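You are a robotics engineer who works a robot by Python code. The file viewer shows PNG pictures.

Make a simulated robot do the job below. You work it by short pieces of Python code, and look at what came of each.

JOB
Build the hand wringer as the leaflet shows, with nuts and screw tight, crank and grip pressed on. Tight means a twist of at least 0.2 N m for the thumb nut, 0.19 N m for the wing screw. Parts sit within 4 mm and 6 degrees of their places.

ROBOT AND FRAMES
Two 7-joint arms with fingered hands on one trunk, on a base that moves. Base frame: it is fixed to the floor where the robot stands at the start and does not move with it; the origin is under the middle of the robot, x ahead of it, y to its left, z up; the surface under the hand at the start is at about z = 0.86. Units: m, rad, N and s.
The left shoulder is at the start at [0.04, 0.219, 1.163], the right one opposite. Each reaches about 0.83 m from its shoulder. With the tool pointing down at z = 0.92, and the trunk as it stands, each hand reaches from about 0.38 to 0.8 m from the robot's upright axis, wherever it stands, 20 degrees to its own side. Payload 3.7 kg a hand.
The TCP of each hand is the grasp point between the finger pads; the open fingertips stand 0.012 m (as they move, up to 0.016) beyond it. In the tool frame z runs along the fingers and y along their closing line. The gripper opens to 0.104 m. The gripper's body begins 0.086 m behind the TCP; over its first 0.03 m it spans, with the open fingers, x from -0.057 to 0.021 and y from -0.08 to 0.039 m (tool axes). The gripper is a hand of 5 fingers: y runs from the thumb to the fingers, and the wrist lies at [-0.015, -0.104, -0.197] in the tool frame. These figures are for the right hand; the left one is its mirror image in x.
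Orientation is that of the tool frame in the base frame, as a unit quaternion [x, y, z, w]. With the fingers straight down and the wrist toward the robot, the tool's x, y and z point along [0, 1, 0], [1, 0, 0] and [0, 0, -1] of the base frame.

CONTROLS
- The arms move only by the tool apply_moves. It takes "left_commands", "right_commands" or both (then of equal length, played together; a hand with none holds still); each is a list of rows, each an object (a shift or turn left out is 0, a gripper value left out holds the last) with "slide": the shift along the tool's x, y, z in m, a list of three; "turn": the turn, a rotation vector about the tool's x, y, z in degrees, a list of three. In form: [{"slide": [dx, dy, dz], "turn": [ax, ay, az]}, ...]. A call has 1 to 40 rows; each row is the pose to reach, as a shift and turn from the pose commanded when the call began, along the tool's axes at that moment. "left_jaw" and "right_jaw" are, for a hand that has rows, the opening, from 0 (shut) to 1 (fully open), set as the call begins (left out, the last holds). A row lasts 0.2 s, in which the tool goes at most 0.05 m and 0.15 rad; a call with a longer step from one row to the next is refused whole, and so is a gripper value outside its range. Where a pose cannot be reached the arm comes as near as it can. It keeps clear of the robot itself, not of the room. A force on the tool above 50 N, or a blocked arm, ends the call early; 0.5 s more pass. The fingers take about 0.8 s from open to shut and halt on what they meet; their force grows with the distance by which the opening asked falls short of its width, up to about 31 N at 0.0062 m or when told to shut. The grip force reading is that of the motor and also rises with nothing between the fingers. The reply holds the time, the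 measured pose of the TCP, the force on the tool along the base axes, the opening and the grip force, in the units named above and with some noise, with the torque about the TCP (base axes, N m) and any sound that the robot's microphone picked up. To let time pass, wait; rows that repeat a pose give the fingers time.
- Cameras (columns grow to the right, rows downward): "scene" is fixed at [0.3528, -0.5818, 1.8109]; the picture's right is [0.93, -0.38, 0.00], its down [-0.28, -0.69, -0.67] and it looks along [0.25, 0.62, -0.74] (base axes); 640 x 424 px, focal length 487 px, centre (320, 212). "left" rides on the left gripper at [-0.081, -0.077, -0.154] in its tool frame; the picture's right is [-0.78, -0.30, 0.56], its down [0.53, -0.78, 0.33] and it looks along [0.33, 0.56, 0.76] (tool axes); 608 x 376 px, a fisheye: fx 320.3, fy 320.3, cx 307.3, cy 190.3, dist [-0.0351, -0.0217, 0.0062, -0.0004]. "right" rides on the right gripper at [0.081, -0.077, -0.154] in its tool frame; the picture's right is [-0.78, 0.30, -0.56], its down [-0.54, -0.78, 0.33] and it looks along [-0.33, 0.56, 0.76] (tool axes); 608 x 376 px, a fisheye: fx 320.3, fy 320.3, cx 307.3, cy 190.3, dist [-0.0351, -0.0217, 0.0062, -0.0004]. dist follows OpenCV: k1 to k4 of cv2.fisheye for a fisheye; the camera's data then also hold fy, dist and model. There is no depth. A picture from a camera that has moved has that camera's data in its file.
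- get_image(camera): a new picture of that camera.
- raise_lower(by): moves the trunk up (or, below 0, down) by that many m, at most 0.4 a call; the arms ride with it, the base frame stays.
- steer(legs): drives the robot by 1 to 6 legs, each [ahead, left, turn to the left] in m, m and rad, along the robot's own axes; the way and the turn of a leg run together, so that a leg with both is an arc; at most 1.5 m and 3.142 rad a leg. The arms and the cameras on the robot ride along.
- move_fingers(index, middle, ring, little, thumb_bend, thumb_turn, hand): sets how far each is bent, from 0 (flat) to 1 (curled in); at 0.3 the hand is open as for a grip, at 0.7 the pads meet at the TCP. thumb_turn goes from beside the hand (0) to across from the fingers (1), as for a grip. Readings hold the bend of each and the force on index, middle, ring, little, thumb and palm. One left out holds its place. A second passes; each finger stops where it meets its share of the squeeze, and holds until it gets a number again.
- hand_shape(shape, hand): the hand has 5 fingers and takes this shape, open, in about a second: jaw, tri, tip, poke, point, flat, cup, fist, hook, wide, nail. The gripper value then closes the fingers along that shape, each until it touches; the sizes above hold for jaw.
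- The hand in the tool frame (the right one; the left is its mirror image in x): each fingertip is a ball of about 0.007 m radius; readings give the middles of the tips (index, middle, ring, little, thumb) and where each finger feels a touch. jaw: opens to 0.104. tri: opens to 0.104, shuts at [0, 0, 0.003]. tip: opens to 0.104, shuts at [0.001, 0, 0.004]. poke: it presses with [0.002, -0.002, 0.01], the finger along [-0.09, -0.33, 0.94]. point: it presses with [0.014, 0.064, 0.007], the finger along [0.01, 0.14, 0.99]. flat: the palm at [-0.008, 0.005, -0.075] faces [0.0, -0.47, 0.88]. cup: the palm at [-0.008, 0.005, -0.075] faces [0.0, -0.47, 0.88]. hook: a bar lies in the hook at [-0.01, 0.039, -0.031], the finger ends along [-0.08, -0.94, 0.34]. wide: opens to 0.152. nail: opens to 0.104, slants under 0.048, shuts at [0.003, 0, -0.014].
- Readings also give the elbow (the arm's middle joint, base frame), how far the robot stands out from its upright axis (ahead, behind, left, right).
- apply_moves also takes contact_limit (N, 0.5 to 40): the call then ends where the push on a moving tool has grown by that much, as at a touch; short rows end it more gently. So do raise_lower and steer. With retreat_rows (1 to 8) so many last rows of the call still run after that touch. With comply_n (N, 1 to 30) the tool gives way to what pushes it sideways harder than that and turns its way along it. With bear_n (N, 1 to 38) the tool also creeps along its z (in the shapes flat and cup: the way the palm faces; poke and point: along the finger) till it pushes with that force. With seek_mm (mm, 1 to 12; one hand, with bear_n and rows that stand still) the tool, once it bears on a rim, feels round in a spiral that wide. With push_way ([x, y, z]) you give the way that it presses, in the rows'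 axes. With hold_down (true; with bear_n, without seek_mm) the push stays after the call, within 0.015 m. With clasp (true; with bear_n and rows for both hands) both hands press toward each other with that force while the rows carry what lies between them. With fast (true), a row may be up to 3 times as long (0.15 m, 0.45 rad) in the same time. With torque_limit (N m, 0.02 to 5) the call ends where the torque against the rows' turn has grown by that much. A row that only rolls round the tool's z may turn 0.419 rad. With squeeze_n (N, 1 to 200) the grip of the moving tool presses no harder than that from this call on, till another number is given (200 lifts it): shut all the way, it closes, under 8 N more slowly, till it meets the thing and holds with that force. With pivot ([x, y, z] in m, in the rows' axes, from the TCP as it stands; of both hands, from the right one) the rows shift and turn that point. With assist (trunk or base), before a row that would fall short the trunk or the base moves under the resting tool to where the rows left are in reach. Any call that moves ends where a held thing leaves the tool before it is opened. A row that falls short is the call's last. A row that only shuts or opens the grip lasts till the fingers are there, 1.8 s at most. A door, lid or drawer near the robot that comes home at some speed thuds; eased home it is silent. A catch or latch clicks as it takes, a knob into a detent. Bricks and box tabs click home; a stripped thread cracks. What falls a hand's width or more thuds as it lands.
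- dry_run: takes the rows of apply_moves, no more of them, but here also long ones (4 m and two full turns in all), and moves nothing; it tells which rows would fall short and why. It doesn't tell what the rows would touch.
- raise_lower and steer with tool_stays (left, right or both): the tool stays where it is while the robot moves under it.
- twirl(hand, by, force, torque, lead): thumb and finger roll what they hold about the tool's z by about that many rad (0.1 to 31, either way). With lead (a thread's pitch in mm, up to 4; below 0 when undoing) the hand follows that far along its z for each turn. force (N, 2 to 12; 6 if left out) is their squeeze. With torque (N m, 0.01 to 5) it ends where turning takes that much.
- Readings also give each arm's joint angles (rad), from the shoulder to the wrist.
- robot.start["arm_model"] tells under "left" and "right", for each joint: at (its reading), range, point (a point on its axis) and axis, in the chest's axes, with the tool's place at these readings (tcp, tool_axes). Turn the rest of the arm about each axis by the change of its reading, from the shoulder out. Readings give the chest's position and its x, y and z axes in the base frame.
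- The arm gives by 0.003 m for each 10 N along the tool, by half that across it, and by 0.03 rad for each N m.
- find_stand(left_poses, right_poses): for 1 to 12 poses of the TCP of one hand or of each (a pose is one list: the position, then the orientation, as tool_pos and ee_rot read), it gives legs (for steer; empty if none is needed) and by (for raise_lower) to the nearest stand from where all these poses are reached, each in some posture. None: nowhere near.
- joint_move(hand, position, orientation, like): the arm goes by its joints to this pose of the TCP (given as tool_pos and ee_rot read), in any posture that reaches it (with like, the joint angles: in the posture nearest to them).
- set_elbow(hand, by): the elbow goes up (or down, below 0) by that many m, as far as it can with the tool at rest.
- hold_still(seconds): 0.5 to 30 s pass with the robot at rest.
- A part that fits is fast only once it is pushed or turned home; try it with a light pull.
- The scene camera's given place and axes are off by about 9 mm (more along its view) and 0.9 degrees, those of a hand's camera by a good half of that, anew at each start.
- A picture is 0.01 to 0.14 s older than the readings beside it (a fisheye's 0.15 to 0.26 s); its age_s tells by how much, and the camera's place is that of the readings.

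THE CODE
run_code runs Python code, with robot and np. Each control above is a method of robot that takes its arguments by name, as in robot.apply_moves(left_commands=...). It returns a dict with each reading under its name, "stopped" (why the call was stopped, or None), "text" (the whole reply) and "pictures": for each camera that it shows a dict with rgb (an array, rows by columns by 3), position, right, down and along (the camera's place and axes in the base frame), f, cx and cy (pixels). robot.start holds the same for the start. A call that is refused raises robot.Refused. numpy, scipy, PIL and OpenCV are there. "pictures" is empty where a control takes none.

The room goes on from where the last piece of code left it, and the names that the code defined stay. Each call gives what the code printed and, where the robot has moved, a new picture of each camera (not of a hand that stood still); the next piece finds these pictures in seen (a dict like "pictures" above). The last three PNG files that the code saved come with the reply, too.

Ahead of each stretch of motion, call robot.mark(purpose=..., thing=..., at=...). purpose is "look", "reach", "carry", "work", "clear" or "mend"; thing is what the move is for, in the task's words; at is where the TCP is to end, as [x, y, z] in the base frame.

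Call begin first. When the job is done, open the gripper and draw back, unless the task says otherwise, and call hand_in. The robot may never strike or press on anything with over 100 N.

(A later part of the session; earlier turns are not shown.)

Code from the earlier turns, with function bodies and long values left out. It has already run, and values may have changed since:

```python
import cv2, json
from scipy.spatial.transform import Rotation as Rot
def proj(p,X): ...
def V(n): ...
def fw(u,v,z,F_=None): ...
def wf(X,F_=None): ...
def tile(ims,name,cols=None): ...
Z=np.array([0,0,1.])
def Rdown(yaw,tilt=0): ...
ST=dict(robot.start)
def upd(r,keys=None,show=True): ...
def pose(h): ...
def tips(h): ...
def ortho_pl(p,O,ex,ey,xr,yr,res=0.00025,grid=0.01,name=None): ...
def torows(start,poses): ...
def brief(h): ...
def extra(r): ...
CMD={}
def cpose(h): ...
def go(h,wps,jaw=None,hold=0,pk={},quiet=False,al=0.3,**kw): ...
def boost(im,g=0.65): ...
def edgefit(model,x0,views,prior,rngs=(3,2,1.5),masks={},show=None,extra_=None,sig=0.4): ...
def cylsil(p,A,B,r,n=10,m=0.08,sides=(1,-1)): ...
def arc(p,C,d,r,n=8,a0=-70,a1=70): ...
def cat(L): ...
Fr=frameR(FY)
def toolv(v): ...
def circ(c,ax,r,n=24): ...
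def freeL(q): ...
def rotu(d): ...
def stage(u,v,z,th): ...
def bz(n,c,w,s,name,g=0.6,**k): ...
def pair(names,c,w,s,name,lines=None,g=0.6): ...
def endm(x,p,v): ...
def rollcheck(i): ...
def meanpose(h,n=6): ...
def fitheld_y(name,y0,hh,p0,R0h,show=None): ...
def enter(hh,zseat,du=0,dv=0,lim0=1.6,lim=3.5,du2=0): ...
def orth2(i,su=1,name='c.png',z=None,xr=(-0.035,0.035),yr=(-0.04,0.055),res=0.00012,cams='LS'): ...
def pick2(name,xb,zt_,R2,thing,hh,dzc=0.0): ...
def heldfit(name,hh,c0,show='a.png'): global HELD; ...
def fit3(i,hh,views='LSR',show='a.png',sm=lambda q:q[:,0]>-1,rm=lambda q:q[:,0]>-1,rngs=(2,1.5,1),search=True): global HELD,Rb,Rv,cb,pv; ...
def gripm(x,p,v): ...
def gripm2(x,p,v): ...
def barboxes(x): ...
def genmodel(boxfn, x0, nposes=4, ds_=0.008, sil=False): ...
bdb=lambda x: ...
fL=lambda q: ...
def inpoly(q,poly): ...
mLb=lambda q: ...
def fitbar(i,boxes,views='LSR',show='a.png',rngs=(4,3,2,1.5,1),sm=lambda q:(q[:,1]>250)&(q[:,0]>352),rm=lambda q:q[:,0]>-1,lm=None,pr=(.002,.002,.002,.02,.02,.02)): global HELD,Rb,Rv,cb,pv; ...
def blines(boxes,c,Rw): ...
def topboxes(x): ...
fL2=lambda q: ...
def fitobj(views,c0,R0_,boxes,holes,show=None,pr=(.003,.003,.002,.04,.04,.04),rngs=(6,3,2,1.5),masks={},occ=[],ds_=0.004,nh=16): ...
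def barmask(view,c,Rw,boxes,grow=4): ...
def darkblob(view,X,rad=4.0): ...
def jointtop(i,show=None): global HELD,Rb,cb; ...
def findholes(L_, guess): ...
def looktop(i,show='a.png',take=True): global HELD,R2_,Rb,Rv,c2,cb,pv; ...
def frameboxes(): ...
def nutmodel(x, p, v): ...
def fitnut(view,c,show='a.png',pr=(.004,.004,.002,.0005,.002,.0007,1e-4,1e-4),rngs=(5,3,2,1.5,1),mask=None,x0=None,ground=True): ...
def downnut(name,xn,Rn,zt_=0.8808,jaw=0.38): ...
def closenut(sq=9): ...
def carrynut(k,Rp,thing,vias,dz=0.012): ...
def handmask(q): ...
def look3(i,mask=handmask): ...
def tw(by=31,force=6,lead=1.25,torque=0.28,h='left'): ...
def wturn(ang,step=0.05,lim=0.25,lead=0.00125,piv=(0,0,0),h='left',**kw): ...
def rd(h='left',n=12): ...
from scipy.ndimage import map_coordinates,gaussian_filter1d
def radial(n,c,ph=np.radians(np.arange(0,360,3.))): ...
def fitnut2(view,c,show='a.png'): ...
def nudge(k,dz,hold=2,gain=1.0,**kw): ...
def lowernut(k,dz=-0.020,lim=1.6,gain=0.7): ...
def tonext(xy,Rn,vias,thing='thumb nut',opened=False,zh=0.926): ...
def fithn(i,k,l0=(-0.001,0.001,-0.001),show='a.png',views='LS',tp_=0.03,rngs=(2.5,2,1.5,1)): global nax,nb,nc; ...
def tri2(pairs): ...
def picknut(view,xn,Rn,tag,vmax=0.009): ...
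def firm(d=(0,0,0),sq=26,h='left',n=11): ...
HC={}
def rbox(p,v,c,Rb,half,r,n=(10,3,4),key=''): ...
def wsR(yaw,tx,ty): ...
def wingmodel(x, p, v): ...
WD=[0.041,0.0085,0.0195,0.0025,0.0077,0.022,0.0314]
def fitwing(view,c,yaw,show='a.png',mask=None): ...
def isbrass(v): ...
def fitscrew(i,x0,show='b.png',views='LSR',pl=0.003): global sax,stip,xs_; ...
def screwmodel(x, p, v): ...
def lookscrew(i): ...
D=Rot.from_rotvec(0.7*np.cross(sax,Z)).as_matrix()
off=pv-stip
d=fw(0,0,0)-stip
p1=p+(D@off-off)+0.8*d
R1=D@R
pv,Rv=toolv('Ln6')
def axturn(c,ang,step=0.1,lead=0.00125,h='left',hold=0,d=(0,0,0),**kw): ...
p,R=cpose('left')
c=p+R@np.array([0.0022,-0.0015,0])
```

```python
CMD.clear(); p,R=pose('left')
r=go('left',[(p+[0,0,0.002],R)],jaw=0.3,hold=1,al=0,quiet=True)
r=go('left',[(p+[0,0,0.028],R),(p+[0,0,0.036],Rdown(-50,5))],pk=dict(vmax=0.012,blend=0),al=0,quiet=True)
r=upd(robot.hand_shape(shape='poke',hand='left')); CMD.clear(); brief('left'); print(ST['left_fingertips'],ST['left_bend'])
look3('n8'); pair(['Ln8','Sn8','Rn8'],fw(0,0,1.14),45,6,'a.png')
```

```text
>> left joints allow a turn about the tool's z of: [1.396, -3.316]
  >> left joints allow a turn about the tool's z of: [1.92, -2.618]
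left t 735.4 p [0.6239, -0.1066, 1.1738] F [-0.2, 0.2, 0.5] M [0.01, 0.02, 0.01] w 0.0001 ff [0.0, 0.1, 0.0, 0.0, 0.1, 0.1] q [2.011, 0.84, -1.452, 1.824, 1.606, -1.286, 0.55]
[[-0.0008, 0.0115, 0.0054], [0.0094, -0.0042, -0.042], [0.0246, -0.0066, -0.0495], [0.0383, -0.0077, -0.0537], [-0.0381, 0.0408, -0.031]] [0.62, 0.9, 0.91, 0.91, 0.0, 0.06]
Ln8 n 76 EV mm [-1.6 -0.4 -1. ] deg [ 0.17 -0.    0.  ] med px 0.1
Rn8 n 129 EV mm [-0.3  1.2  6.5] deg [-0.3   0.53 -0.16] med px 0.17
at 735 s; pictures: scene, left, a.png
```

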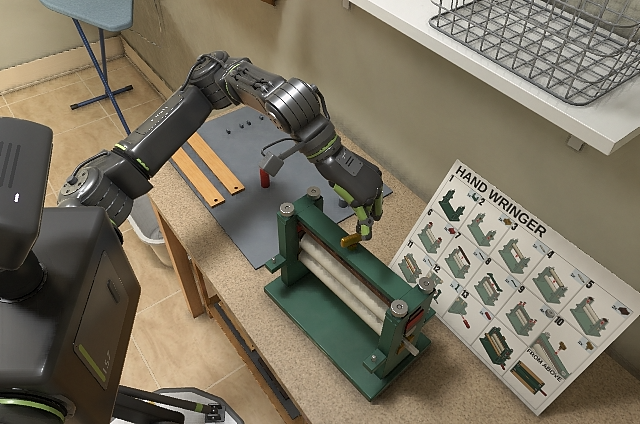

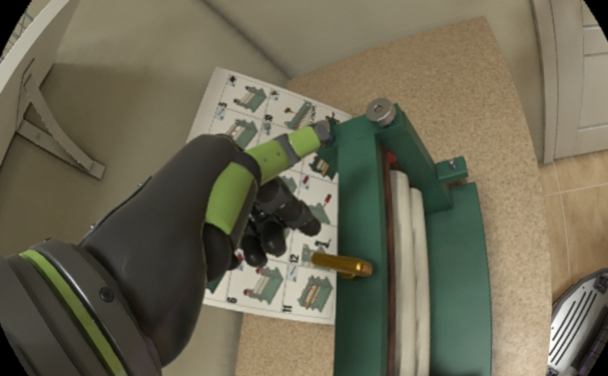

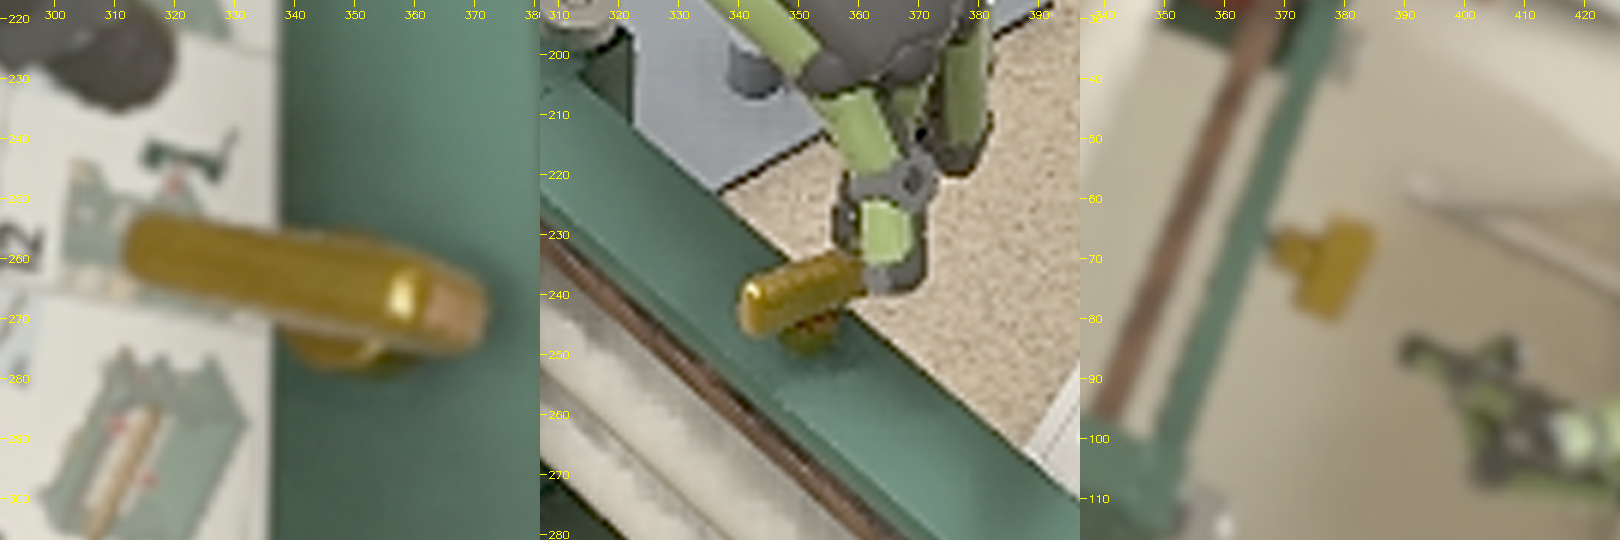

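```python
def standmodel(x,p,v):  # u,v,ztop,yaw
    top=np.array(x[:3]); Rb=wsR(x[3],0,0); ax=Rb[:,2]
    L=rbox(p,v,top-ax*WD[2]/2,Rb,[WD[0]/2,WD[1]/2,WD[2]/2],WD[3])
    if v[0]!='L': L+=cylsil(p,top-ax*0.025,top-ax*WD[6],WD[4],3)+[arc(p,top-ax*WD[6],ax,WD[4],6)]
    return cat(L)
def fitstand(i,z0,yaws,views='LSR',show='b.png'):
    best=None; vs=[c+i for c in views]
    for yw in yaws:
        sc=0
        for v in vs:
            im=V(v)['rgb'].astype(float); y=((im[...,0]+im[...,1])/2-im[...,2])/(im.sum(2)/3+8)
            e=np.array([np.cos(yw),np.sin(yw),0]); X=np.array([fw(0,0,z0-dz)+e*s for s in np.linspace(-0.018,0.018,13) for dz in(0.003,0.01,0.016)]); q=proj(V(v),X)
            sc+=np.minimum(map_coordinates(y,[q[:,1],q[:,0]],order=1),1).mean()
        if best is None or sc>best[0]: best=(sc,yw)
    HC.clear(); masks={}
    for v in vs:
        m=isbrass(v); masks[v]=(lambda m:lambda q:(m[np.clip(q[:,1].round().astype(int),0,m.shape[0]-1),np.clip(q[:,0].round().astype(int),0,m.shape[1]-1)]>0))(m)
    x=edgefit(standmodel,[*fw(0,0,z0),best[1]],vs,(.001,.001,.003,.1),rngs=(3,2,1.5,1),show=show,masks=masks)
    print('top',np.round(wf(x[:3])*1000,1),'yaw',round(np.degrees(x[3]),1),'coarse',round(np.degrees(best[1]),1)); return x
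xs_=fitstand('n8',1.143,np.radians(np.arange(-90,90,3)))
pv,Rv=toolv('Ln8'); print('true-read',np.round((pv-pose('left')[0])*1000,1))
```

```text
n {'Ln8': 6, 'Sn8': 24, 'Rn8': 24} med res px 0.15
top [   0.3    0.6 1142.5] yaw 2.5 coarse 9.0
true-read [-1.7  0.2  0. ]
at 735 s; pictures: b.png
```

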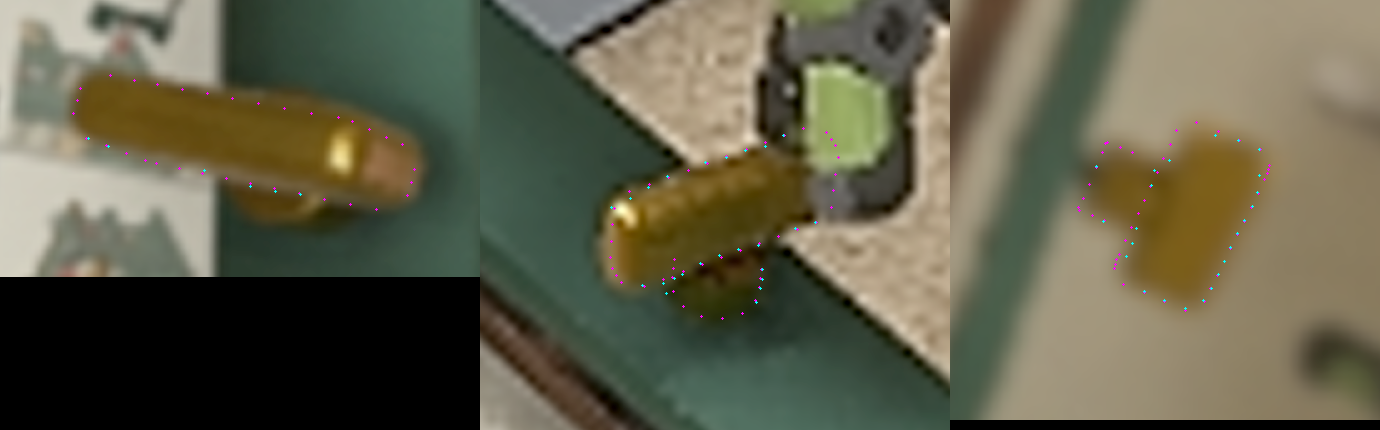

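```python
Rs_=Rdown(-50,12); cS=fw(0.0003,0.0006,0)+np.array([0.0017,0.0005,0])   # screw axis in reading coordinates
a0=np.radians(-87); rho=0.017
tipl=np.array([-0.002,0.004,0.0045])
tg=np.array([cS[0]+rho*np.cos(a0),cS[1]+rho*np.sin(a0),1.156])-Rs_@tipl
robot.mark(purpose='work',thing='wing screw',at=[float(tg[0]),float(tg[1]),1.139])
r=go('left',[(tg,Rs_)],pk=dict(vmax=0.008,wmax=0.05),hold=2,al=0,contact_limit=2); print(ST['left_fingertips'],ST['left_bend'])
look3('n9'); pv,Rv=toolv('Ln9'); print('true-read',np.round((pv-pose('left')[0])*1000,1),'tip true',np.round(wf(pv+Rv@np.array(ST['left_fingertips'][0]))*1000,1))
tt=pv+Rv@np.array(ST['left_fingertips'][0])
pair(['Ln9','Sn9','Rn9'],fw(0,0,1.14),40,6.5,'a.png',lines=circ(tt,Z,0.007)+circ(tt,[1,0,0],0.007)+circ(tt,[0,1,0],0.007))
```

```text
>> left_mean force: [0.34, -0.4, 0.1] | right_mean force: [0.26, 0.16, 0.1] | left joints allow a turn about the tool's z of: [2.967, -2.967]
left t 736.8 p [0.6282, -0.1166, 1.1593] F [0.5, 0.2, -0.3] M [0.0, 0.0, 0.0] w 0.0001 ff [0.0, 0.0, 0.1, 0.0, 0.0, 0.1] q [1.97, 0.901, -1.477, 1.939, 1.475, -1.131, 0.634]
  err mm [ 1.3 -0.4 -0.3] deg [-0.05 -0.15  0.23]
[[-0.0049, -0.0113, -0.0014], [0.0097, -0.0047, -0.0468], [0.0251, -0.0067, -0.0552], [0.037, -0.0084, -0.062], [-0.0159, 0.0091, -0.0388]] [0.75, 0.93, 0.95, 0.96, 1.0, 0.87]
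Ln9 n 66 EV mm [ 0.3 -1.   0.3] deg [ 0.67  0.22 -0.04] med px 0.15
Rn9 n 129 EV mm [-1.3  0.5  2.2] deg [-0.09  0.15 -0.15] med px 0.19
true-read [-1.4  0.5  0.1] tip true [   2.5  -11.  1158.5]
at 737 s; pictures: scene, left, a.png
```

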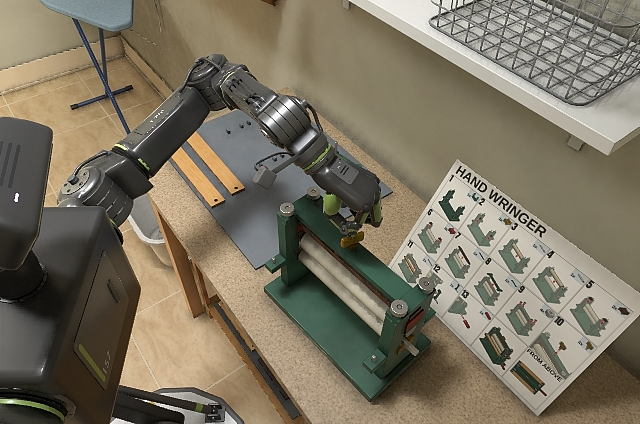

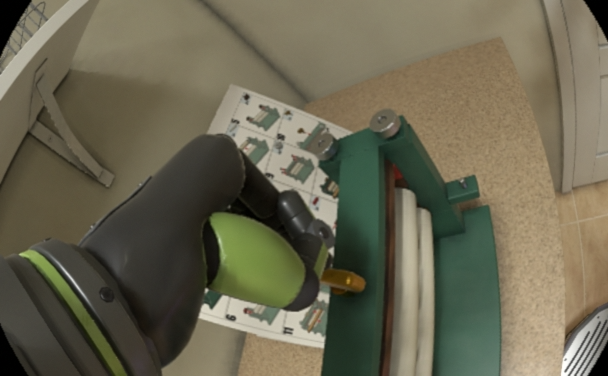

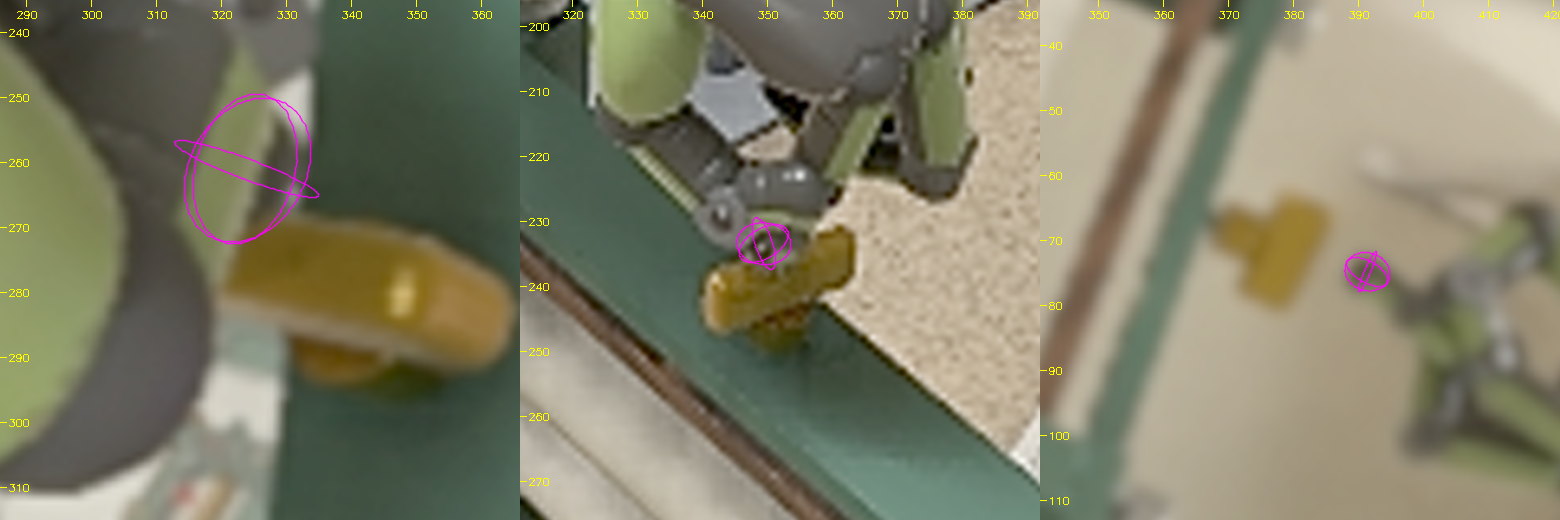

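```python
L_=[(tt,tt+Rv@np.array([0.0,np.sin(a),-np.cos(a)])*0.035) for a in np.radians([0,20,40,60])]
bz('Rn9',tt+[0,0,0.02],28,14,'a.png',g=0.6,lines=L_)
bz('Sn9',tt+[0,0,0.02],32,12,'b.png',g=0.6,lines=L_)
```

```text
at 737 s; pictures: a.png, b.png
```

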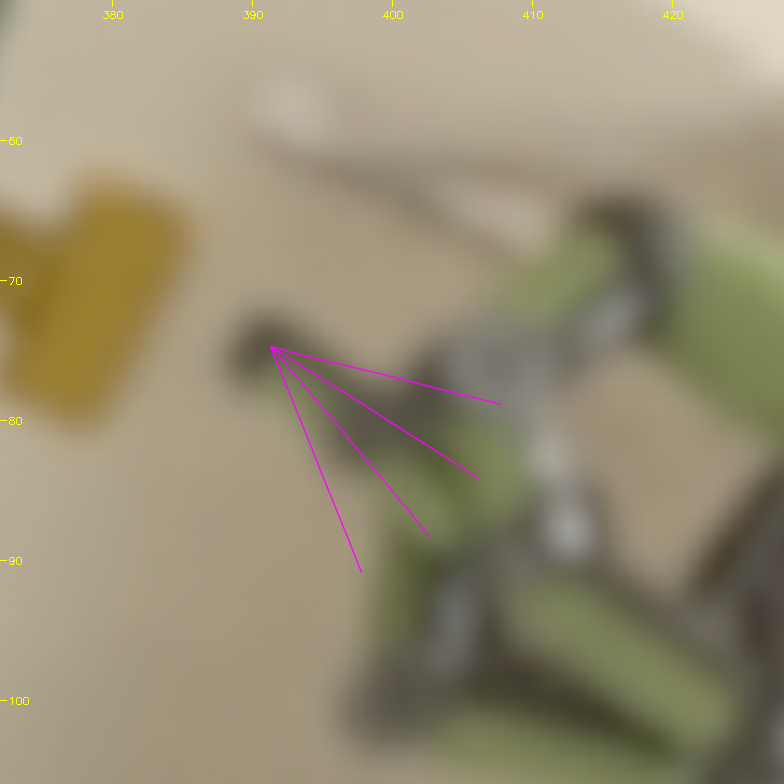

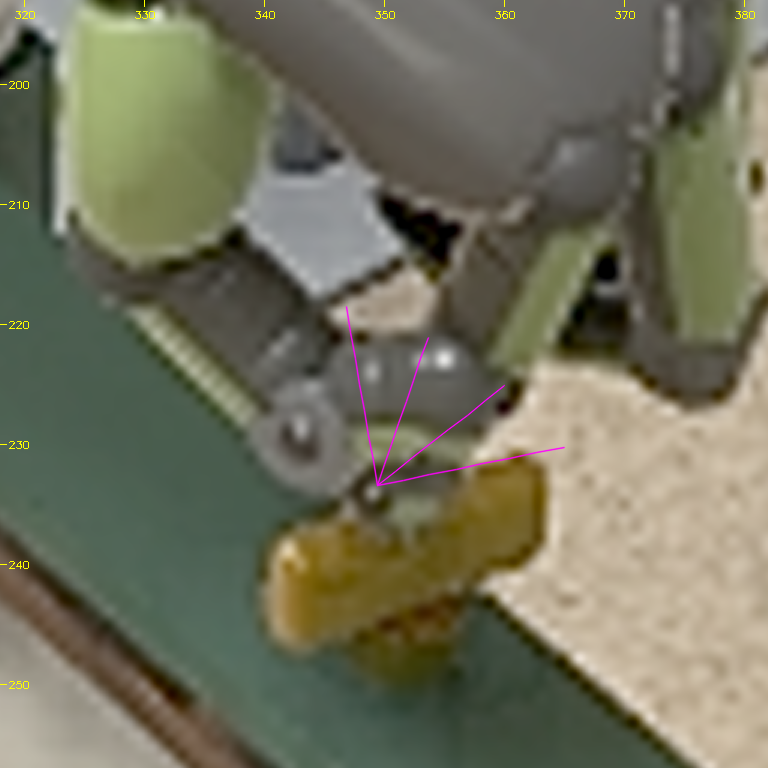

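```python
Rs_=Rdown(-50,20); tipl=np.array(ST['left_fingertips'][0]); cS=fw(0.0003,0.0006,0)+np.array([0.0014,-0.0002,0]); rho=0.0178
def stirpose(a,z): return (np.array([cS[0]+rho*np.cos(a),cS[1]+rho*np.sin(a),z])-Rs_@tipl,Rs_)
a0=np.radians(-80); z0=1.1362
r=go('left',[stirpose(a0,1.152),stirpose(a0,z0)],pk=dict(vmax=0.006,wmax=0.06,blend=0.004),al=0,contact_limit=2); print(ST['left_fingertips'][0])
def stir(a_from,a_to,z_from,lim=6.5,da=0.28):
    n=int(np.ceil((a_from-a_to)/da)); ps=[stirpose(a,z_from-0.00125*(a_from-a)/(2*np.pi)) for a in np.linspace(a_from,a_to,n+1)[1:]]
    r=upd(robot.apply_moves(left_commands=torows(cpose('left'),ps),contact_limit=lim)); extra(r); brief('left')
    CMD['left']=pose('left') if r['stopped'] else ps[-1]
    t=tips('left')[0]; print('tip angle',round(np.degrees(np.arctan2(t[1]-cS[1],t[0]-cS[0]))),'rho',round(np.hypot(t[1]-cS[1],t[0]-cS[0])*1000,1),'z',round(t[2],4),ST['left_fingertips'][0]); return r
if not r['stopped']:
    tipl=np.array(ST['left_fingertips'][0])
    r=stir(a0,a0-2*np.pi*1.25,z0)
    look3('o1'); pair(['Lo1','So1','Ro1'],fw(0,0,1.135),36,7,'a.png')
```

```text
>> left joints allow a turn about the tool's z of: [3.316, -2.967]
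left t 738.8 p [0.6433, -0.1289, 1.1404] F [-0.5, 0.1, 0.0] M [-0.01, 0.01, -0.01] w 0.0001 ff [0.0, 0.1, 0.0, 0.0, 0.0, 0.1] q [1.878, 0.946, -1.489, 2.011, 1.276, -0.972, 0.721]
  err mm [ 2.  -1.1  1.7] deg [-0.08 -0.08  0.15]
[-0.0049, -0.0113, -0.0014]
STOPPED: stopped in row 9 (left hand): the force on the tool changed by as much as was asked; the commanded pose now lies on the row's line, as far along as the tool got
  >> left joints allow a turn about the tool's z of: [3.491, -2.793] | stopped in row 9 (left hand): the force on the tool changed by as much as was asked; the commanded pose now lies on the row's line, as far along as the tool got
left t 741.1 p [0.6208, -0.1091, 1.139] F [-0.2, 1.2, 0.2] M [0.01, 0.0, -0.01] w 0.0001 ff [0.0, 0.0, 0.1, 0.1, 0.0, 0.1] q [1.88, 1.023, -1.463, 2.114, 1.283, -1.002, 0.744]
tip angle 173 rho 17.2 z 1.1367 [-0.004, -0.0117, -0.0018]
Lo1 n 79 EV mm [-2.4 -1.4 -0.7] deg [0.22 0.27 0.09] med px 0.23
Ro1 n 115 EV mm [-3.   1.6  2.2] deg [-0.07 -0.   -0.06] med px 0.18
at 741 s; pictures: scene, left, a.png
```

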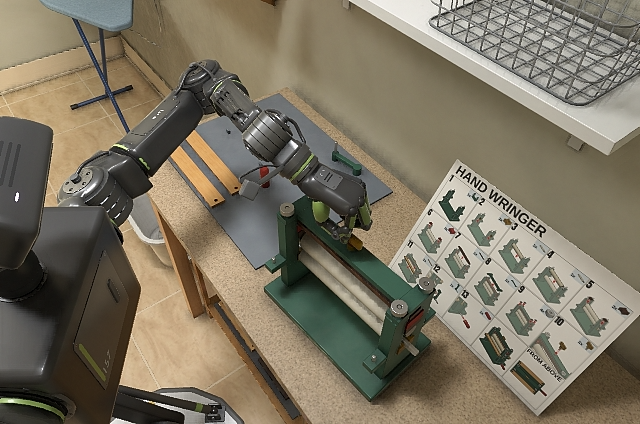

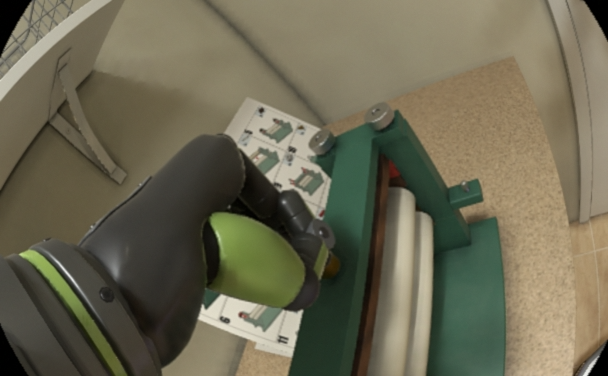

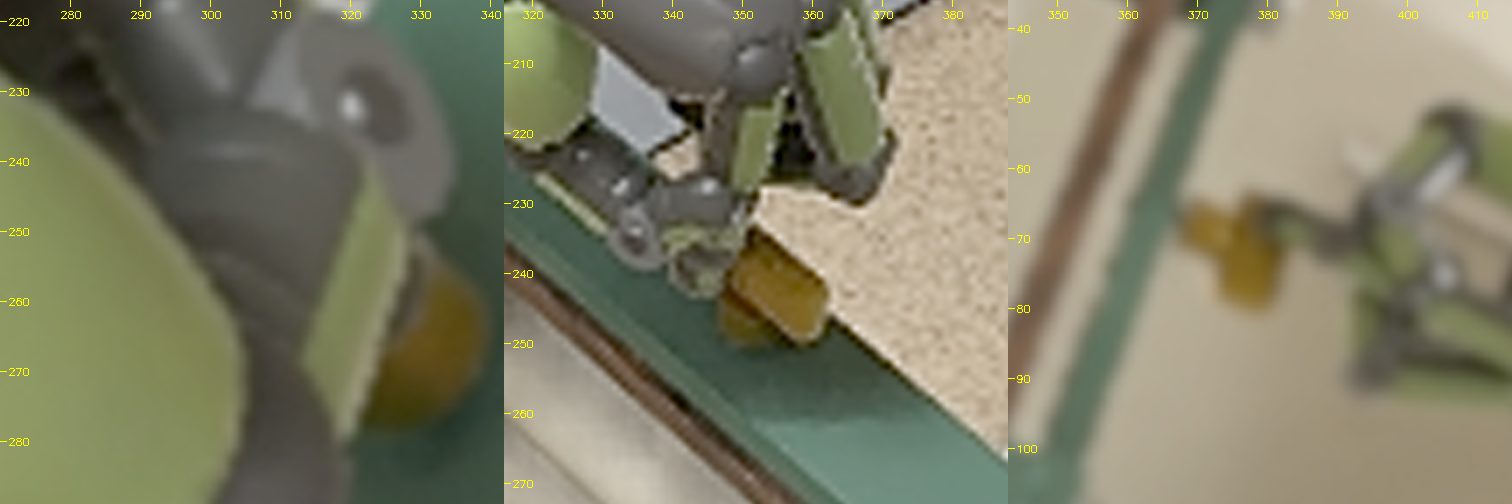

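```python
a1=np.radians(173); z0=1.1355
r=stir(a1,a1-2*np.pi*1.2,z0,lim=9.5,da=0.2)
look3('o2'); pair(['Lo2','So2','Ro2'],fw(0,0,1.135),36,7,'a.png')
```

```text
STOPPED: stopped in row 35 (left hand): the force on the tool changed by as much as was asked; the commanded pose now lies on the row's line, as far along as the tool got
  >> left_touch: [[0.0026, 0.0009, 0.0036], -, -, -, -] | left joints allow a turn about the tool's z of: [3.491, -2.793] | stopped in row 35 (left hand): the force on the tool changed by as much as was asked; the commanded pose now lies on the row's line, as far along as the tool got
left t 748.6 p [0.6161, -0.1073, 1.137] F [-1.8, -4.7, -0.2] M [-0.02, 0.01, -0.04] w 0.0001 ff [4.1, 0.0, 0.1, 0.0, 0.0, 0.0] q [1.881, 1.037, -1.463, 2.126, 1.299, -0.991, 0.733]
tip angle -157 rho 12.8 z 1.1346 [-0.0021, 0.0007, 0.0028]
Lo2 n 76 EV mm [-0.6 -1.3 -0.3] deg [0.13 0.37 0.04] med px 0.18
Ro2 n 125 EV mm [-1.3  0.9  0.9] deg [-0.05  0.13 -0.16] med px 0.16
at 749 s; pictures: scene, left, a.png
```

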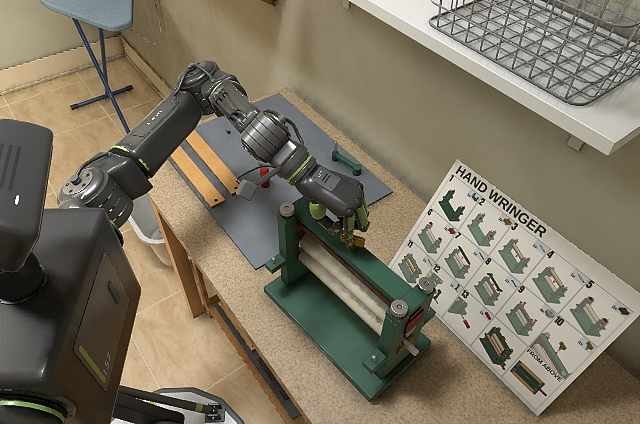

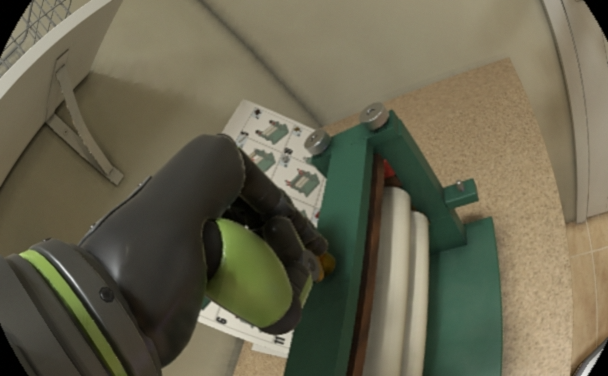

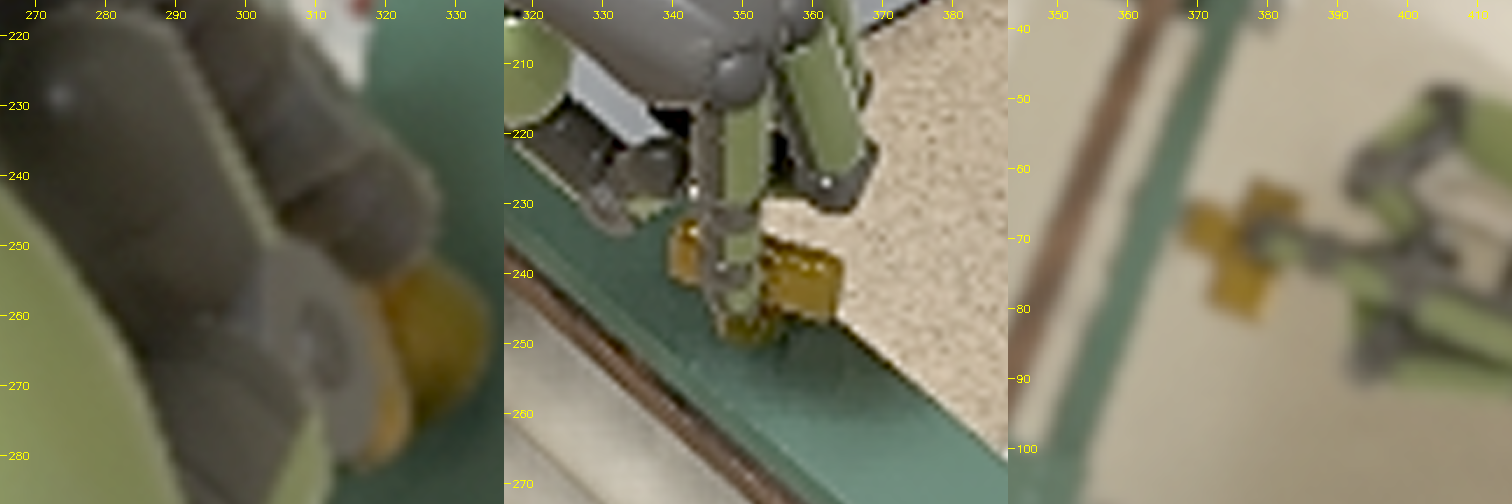

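```python
xs_=fitstand('o2',1.141,np.radians(np.arange(-90,90,3)),views='SR')
wy=xs_[3]%np.pi; print(np.degrees(wy))
tipl=np.array([-0.0026,0.0003,0.0032]); CMD.clear()
a1=wy+np.radians(50); z0=1.1345
r=go('left',[stirpose(a1,z0)],pk=dict(vmax=0.003,blend=0),al=0); print(ST['left_fingertips'][0])
r=stir(a1,a1-2*np.pi*1.25,z0,lim=9.0,da=0.2)
look3('o3'); pair(['Lo3','So3','Ro3'],fw(0,0,1.135),36,7,'a.png')
```

```text
n {'So2': 25, 'Ro2': 14} med res px 0.19
top [  -0.1    1.  1140.3] yaw -41.7 coarse -33.0
138.276495017733
  >> left_touch: [[0.0028, 0.0011, 0.003], -, -, -, -] | left joints allow a turn about the tool's z of: [3.491, -2.793]
left t 749.8 p [0.6131, -0.1038, 1.1358] F [-0.9, -2.5, -0.2] M [-0.06, 0.0, -0.02] w 0.0001 ff [2.4, 0.0, 0.1, 0.1, 0.0, 0.1] q [1.888, 1.044, -1.459, 2.149, 1.286, -1.014, 0.761]
  err mm [ 2.3  0.9 -1.6] deg [0.1  0.03 0.41]
[-0.0021, 0.0007, 0.0028]
  >> left_touch: [[0.0024, 0.0062, 0.0026], -, -, -, -] | left joints allow a turn about the tool's z of: [3.316, -2.443]
left t 758.3 p [0.6263, -0.0806, 1.1364] F [-2.2, 1.3, -0.1] M [0.0, 0.02, 0.02] w 0.0001 ff [1.9, 0.0, 0.0, 0.1, 0.0, 0.0] q [1.862, 1.108, -1.443, 2.129, 1.321, -0.99, 0.67]
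tip angle 97 rho 23.5 z 1.1332 [-0.0019, -0.0014, 0.0029]
Lo3 n 77 EV mm [-0.2 -1.8 -1.9] deg [ 0.17  0.12 -0.01] med px 0.17
Ro3 n 126 EV mm [-1.6  0.2  0.7] deg [-0.03  0.07 -0.13] med px 0.19
at 758 s; pictures: scene, left, b.png, a.png
```

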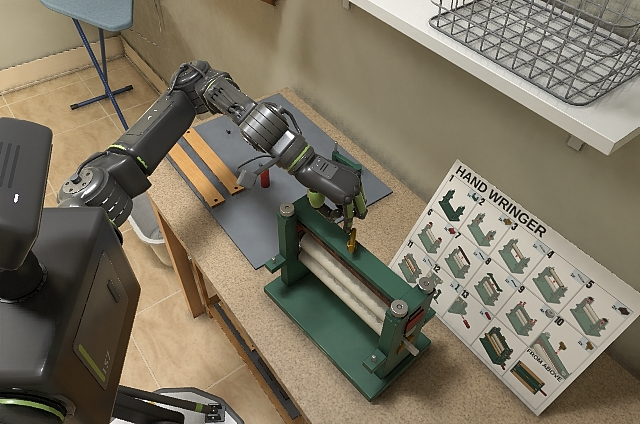

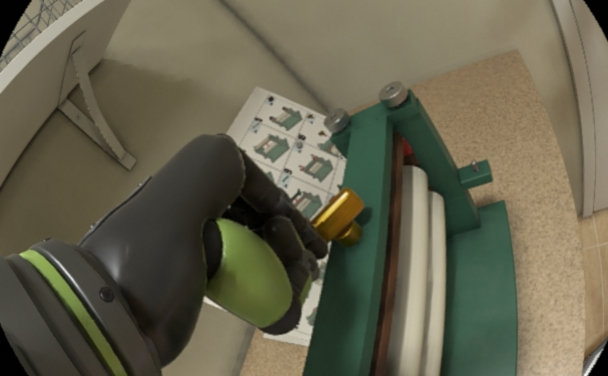

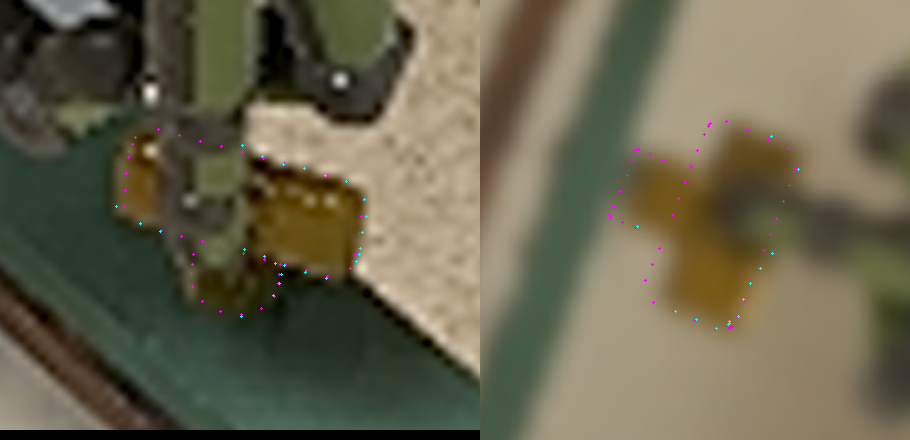

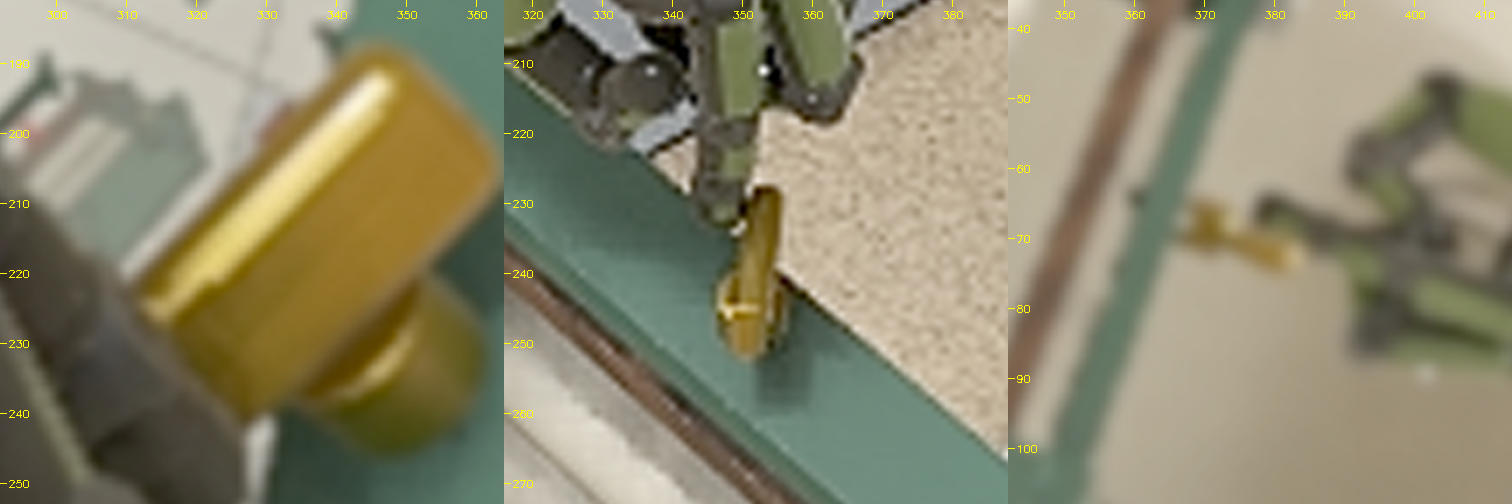

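```python
xs_=fitstand('o3',1.139,np.radians(np.arange(30,120,3)),views='LSR')
wy=xs_[3]%np.pi; print(np.degrees(wy))
pv,Rv=toolv('Lo3'); print('true-read',np.round((pv-pose('left')[0])*1000,1),'tip true',np.round((pv+Rv@np.array(ST['left_fingertips'][0])-xs_[:3])*1000,1))
p,R=pose('left'); CMD['left']=(p-np.array(ST['left_contact_force'])*[1,1,0]*0.0005,R)
a1=wy+np.radians(42); z0=1.1335
r=go('left',[stirpose(a1,z0)],pk=dict(vmax=0.003,blend=0),al=0); print(ST['left_fingertips'][0])
r=stir(a1,a1-2*np.pi*1.25,z0,lim=7.5,da=0.2)
look3('o4'); pair(['Lo4','So4','Ro4'],fw(0,0,1.125),36,7,'a.png')
```

```text
n {'Lo3': 10, 'So3': 29, 'Ro3': 16} med res px 0.13
top [   1.    -0.3 1138.3] yaw 59.0 coarse 57.0
59.024791544068414
true-read [-1.3 -0.8 -0.9] tip true [-1.9 23.2 -6. ]
  >> left_touch: [[0.002, 0.0071, 0.0021], -, -, -, -] | left joints allow a turn about the tool's z of: [3.316, -2.443]
left t 759.2 p [0.6256, -0.0839, 1.1366] F [-1.5, 1.9, 0.0] M [0.01, 0.02, -0.01] w 0.0001 ff [2.2, 0.0, 0.1, 0.1, 0.0, 0.0] q [1.864, 1.096, -1.442, 2.122, 1.335, -0.995, 0.665]
  err mm [0.6 0.8 0.2] deg [0.24 0.04 0.17]
[-0.0023, -0.0018, 0.0018]
  >> left_touch: [[-0.0072, 0.0112, -0.0029], -, -, -, -] | left joints allow a turn about the tool's z of: [3.316, -2.967]
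left t 767.7 p [0.6473, -0.0968, 1.1339] F [0.1, 1.7, 0.6] M [-0.01, 0.0, 0.02] w 0.0001 ff [1.9, 0.1, 0.1, 0.0, 0.0, 0.1] q [1.857, 1.04, -1.47, 2.037, 1.323, -0.962, 0.639]
tip angle 3 rho 25.3 z 1.1313 [-0.0003, 0.0072, 0.0053]
Lo4 n 68 EV mm [-0.  -0.3 -1.4] deg [ 0.12  0.04 -0.04] med px 0.12
Ro4 n 127 EV mm [-1.7  1.5  4.2] deg [-0.3   0.16 -0.06] med px 0.16
at 768 s; pictures: scene, left, b.png, a.png
```

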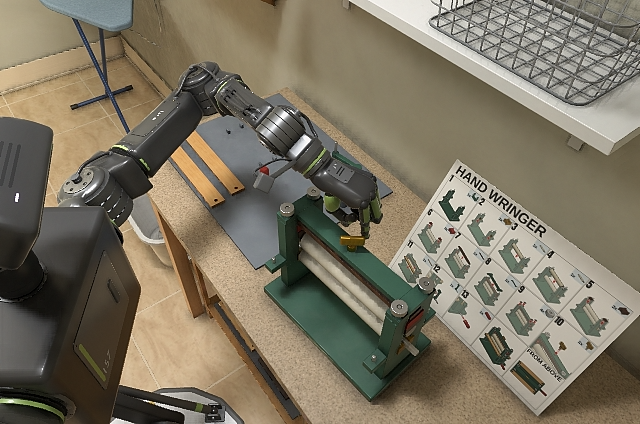

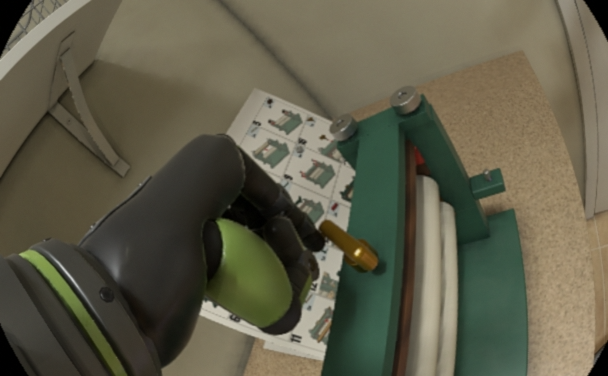

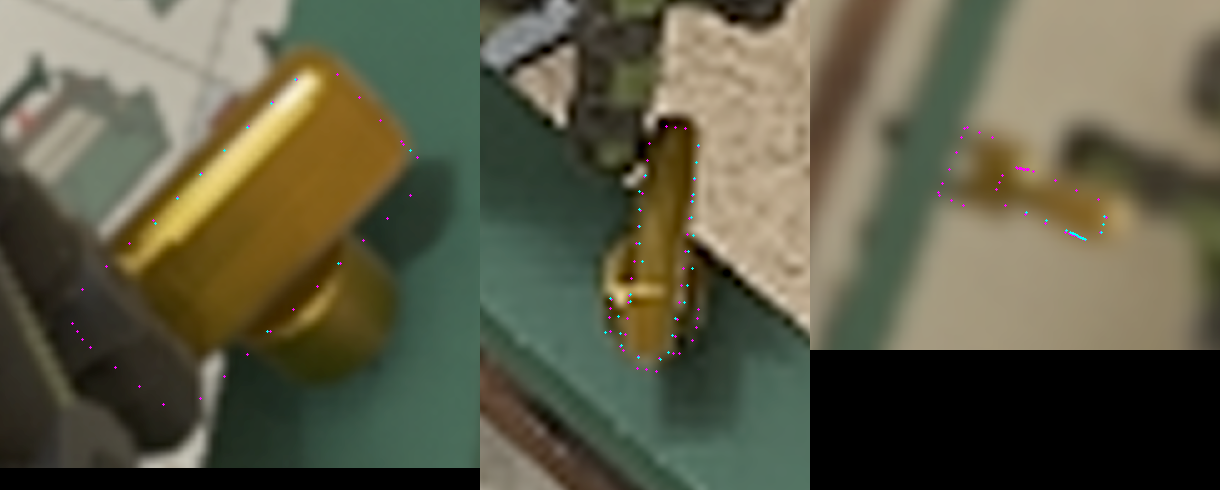

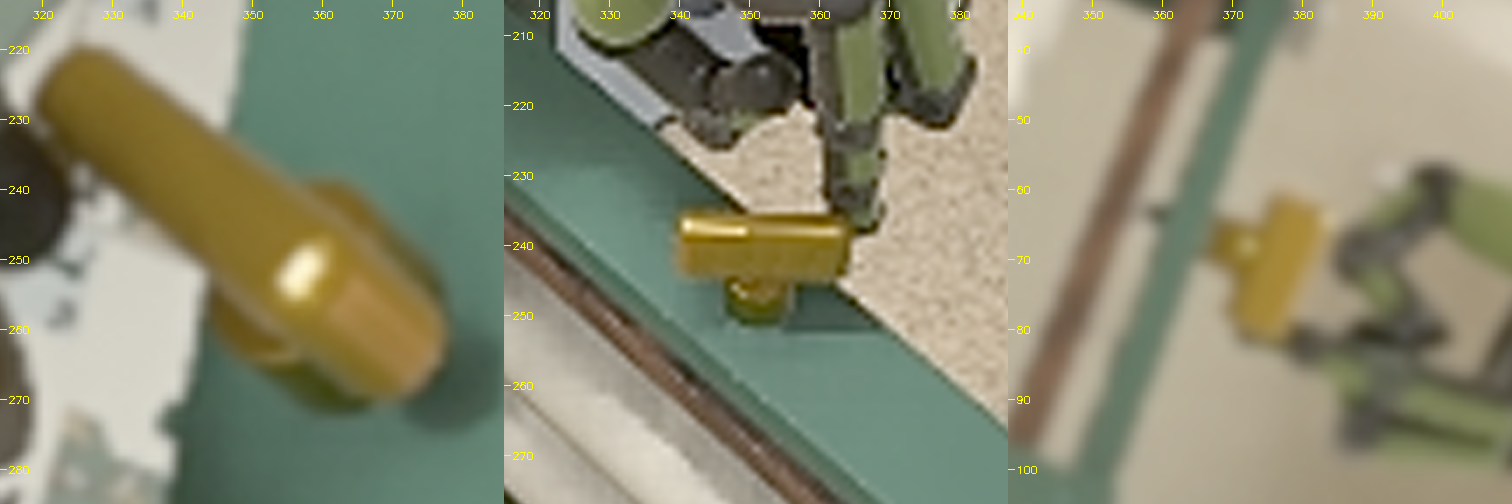

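```python
def isbrass(v):
    im=V(v)['rgb'].astype(float); y=(im[...,0]+im[...,1])/2-im[...,2]; m=((y/(im.sum(2)/3+8)>0.55)&(im[...,0]>im[...,1]*1.03)).astype(np.uint8); return cv2.dilate(m,np.ones((5,5),np.uint8))
for i,ys,z in [('n8',(-10,20),1.1425),('o2',(-55,-25),1.141),('o3',(45,75),1.139),('o4',(-40,-10),1.138)]:
    x=fitstand(i,z,np.radians(np.arange(*ys,2)),views='SR' if i in('o2',) else 'LSR')
xs_=x
ims=[]
for n in ['Rn8','Ro3','Ro4']:
    vv=dict(V(n)); vv['rgb']=boost(vv['rgb'],0.8); w=vv['position']-fw(0,0,1.107); w[2]=0; w/=np.linalg.norm(w); e=np.cross(Z,w)
    ims.append(ortho_pl(vv,fw(0,0,1.107),e,-Z,(-0.03,0.03),(-0.045,0.04),0.00012,0.005))
tile(ims,'a.png')
```

```text
n {'Ln8': 18, 'Sn8': 30, 'Rn8': 38} med res px 0.32
top [   0.7   -0.5 1143.1] yaw 4.3 coarse 10.0
n {'So2': 25, 'Ro2': 28} med res px 0.22
top [   1.2   -0.8 1143.2] yaw -41.9 coarse -33.0
n {'Lo3': 10, 'So3': 29, 'Ro3': 23} med res px 0.14
top [   0.9   -0.3 1138.3] yaw 58.8 coarse 57.0
n {'Lo4': 15, 'So4': 24, 'Ro4': 31} med res px 0.17
top [   0.3   -0.5 1140.2] yaw -27.1 coarse -30.0
at 768 s; pictures: b.png, a.png
```

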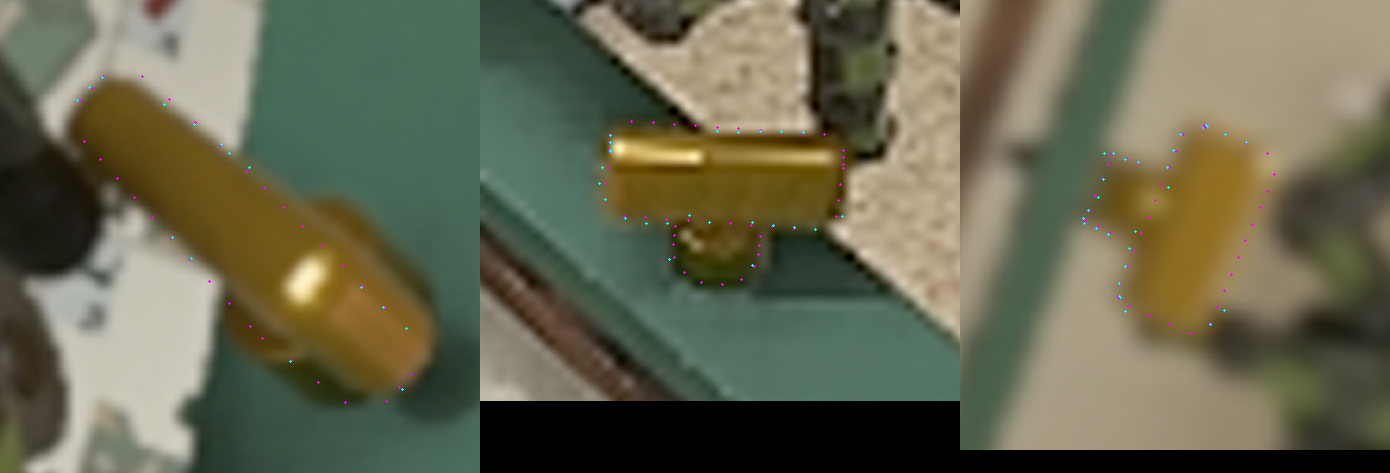

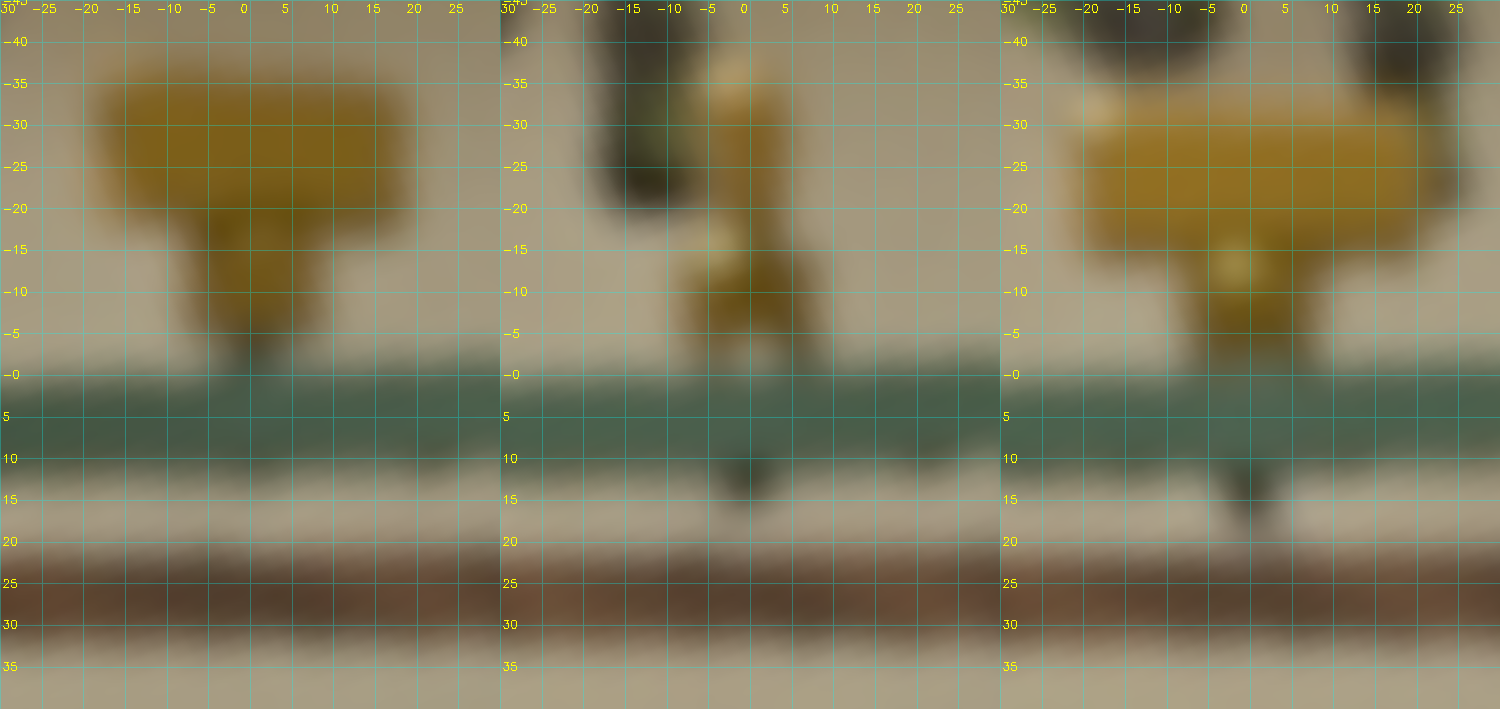

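```python
wy=np.radians(-26); rho=0.0150; a1=np.radians(11); z0=1.1325
r=stir(a1,a1-2*np.pi*1.25,z0,lim=6.0,da=0.2)
look3('o5'); pair(['Lo5','So5','Ro5'],fw(0,0,1.125),36,7,'a.png')
```

```text
STOPPED: stopped in row 21 (left hand): the force on the tool changed by as much as was asked; the commanded pose now lies on the row's line, as far along as the tool got
  >> left_touch: [[0.0021, -0.0013, 0.0051], -, -, -, -] | left joints allow a turn about the tool's z of: [3.491, -2.793] | stopped in row 21 (left hand): the force on the tool changed by as much as was asked; the commanded pose now lies on the row's line, as far along as the tool got
left t 772.5 p [0.6125, -0.0969, 1.1338] F [-2.0, 0.2, -0.5] M [0.0, 0.03, 0.0] w 0.0001 ff [2.2, 0.0, 0.0, 0.0, 0.1, 0.0] q [1.861, 1.065, -1.438, 2.154, 1.297, -1.011, 0.731]
tip angle 157 rho 19.7 z 1.1313 [-0.0026, -0.0027, 0.0017]
Lo5 n 79 EV mm [-0.4 -0.7  0.3] deg [-0.01  0.41  0.07] med px 0.18
Ro5 n 120 EV mm [-1.7  0.4  0.7] deg [-0.07  0.07 -0.11] med px 0.19
at 772 s; pictures: scene, left, a.png
```

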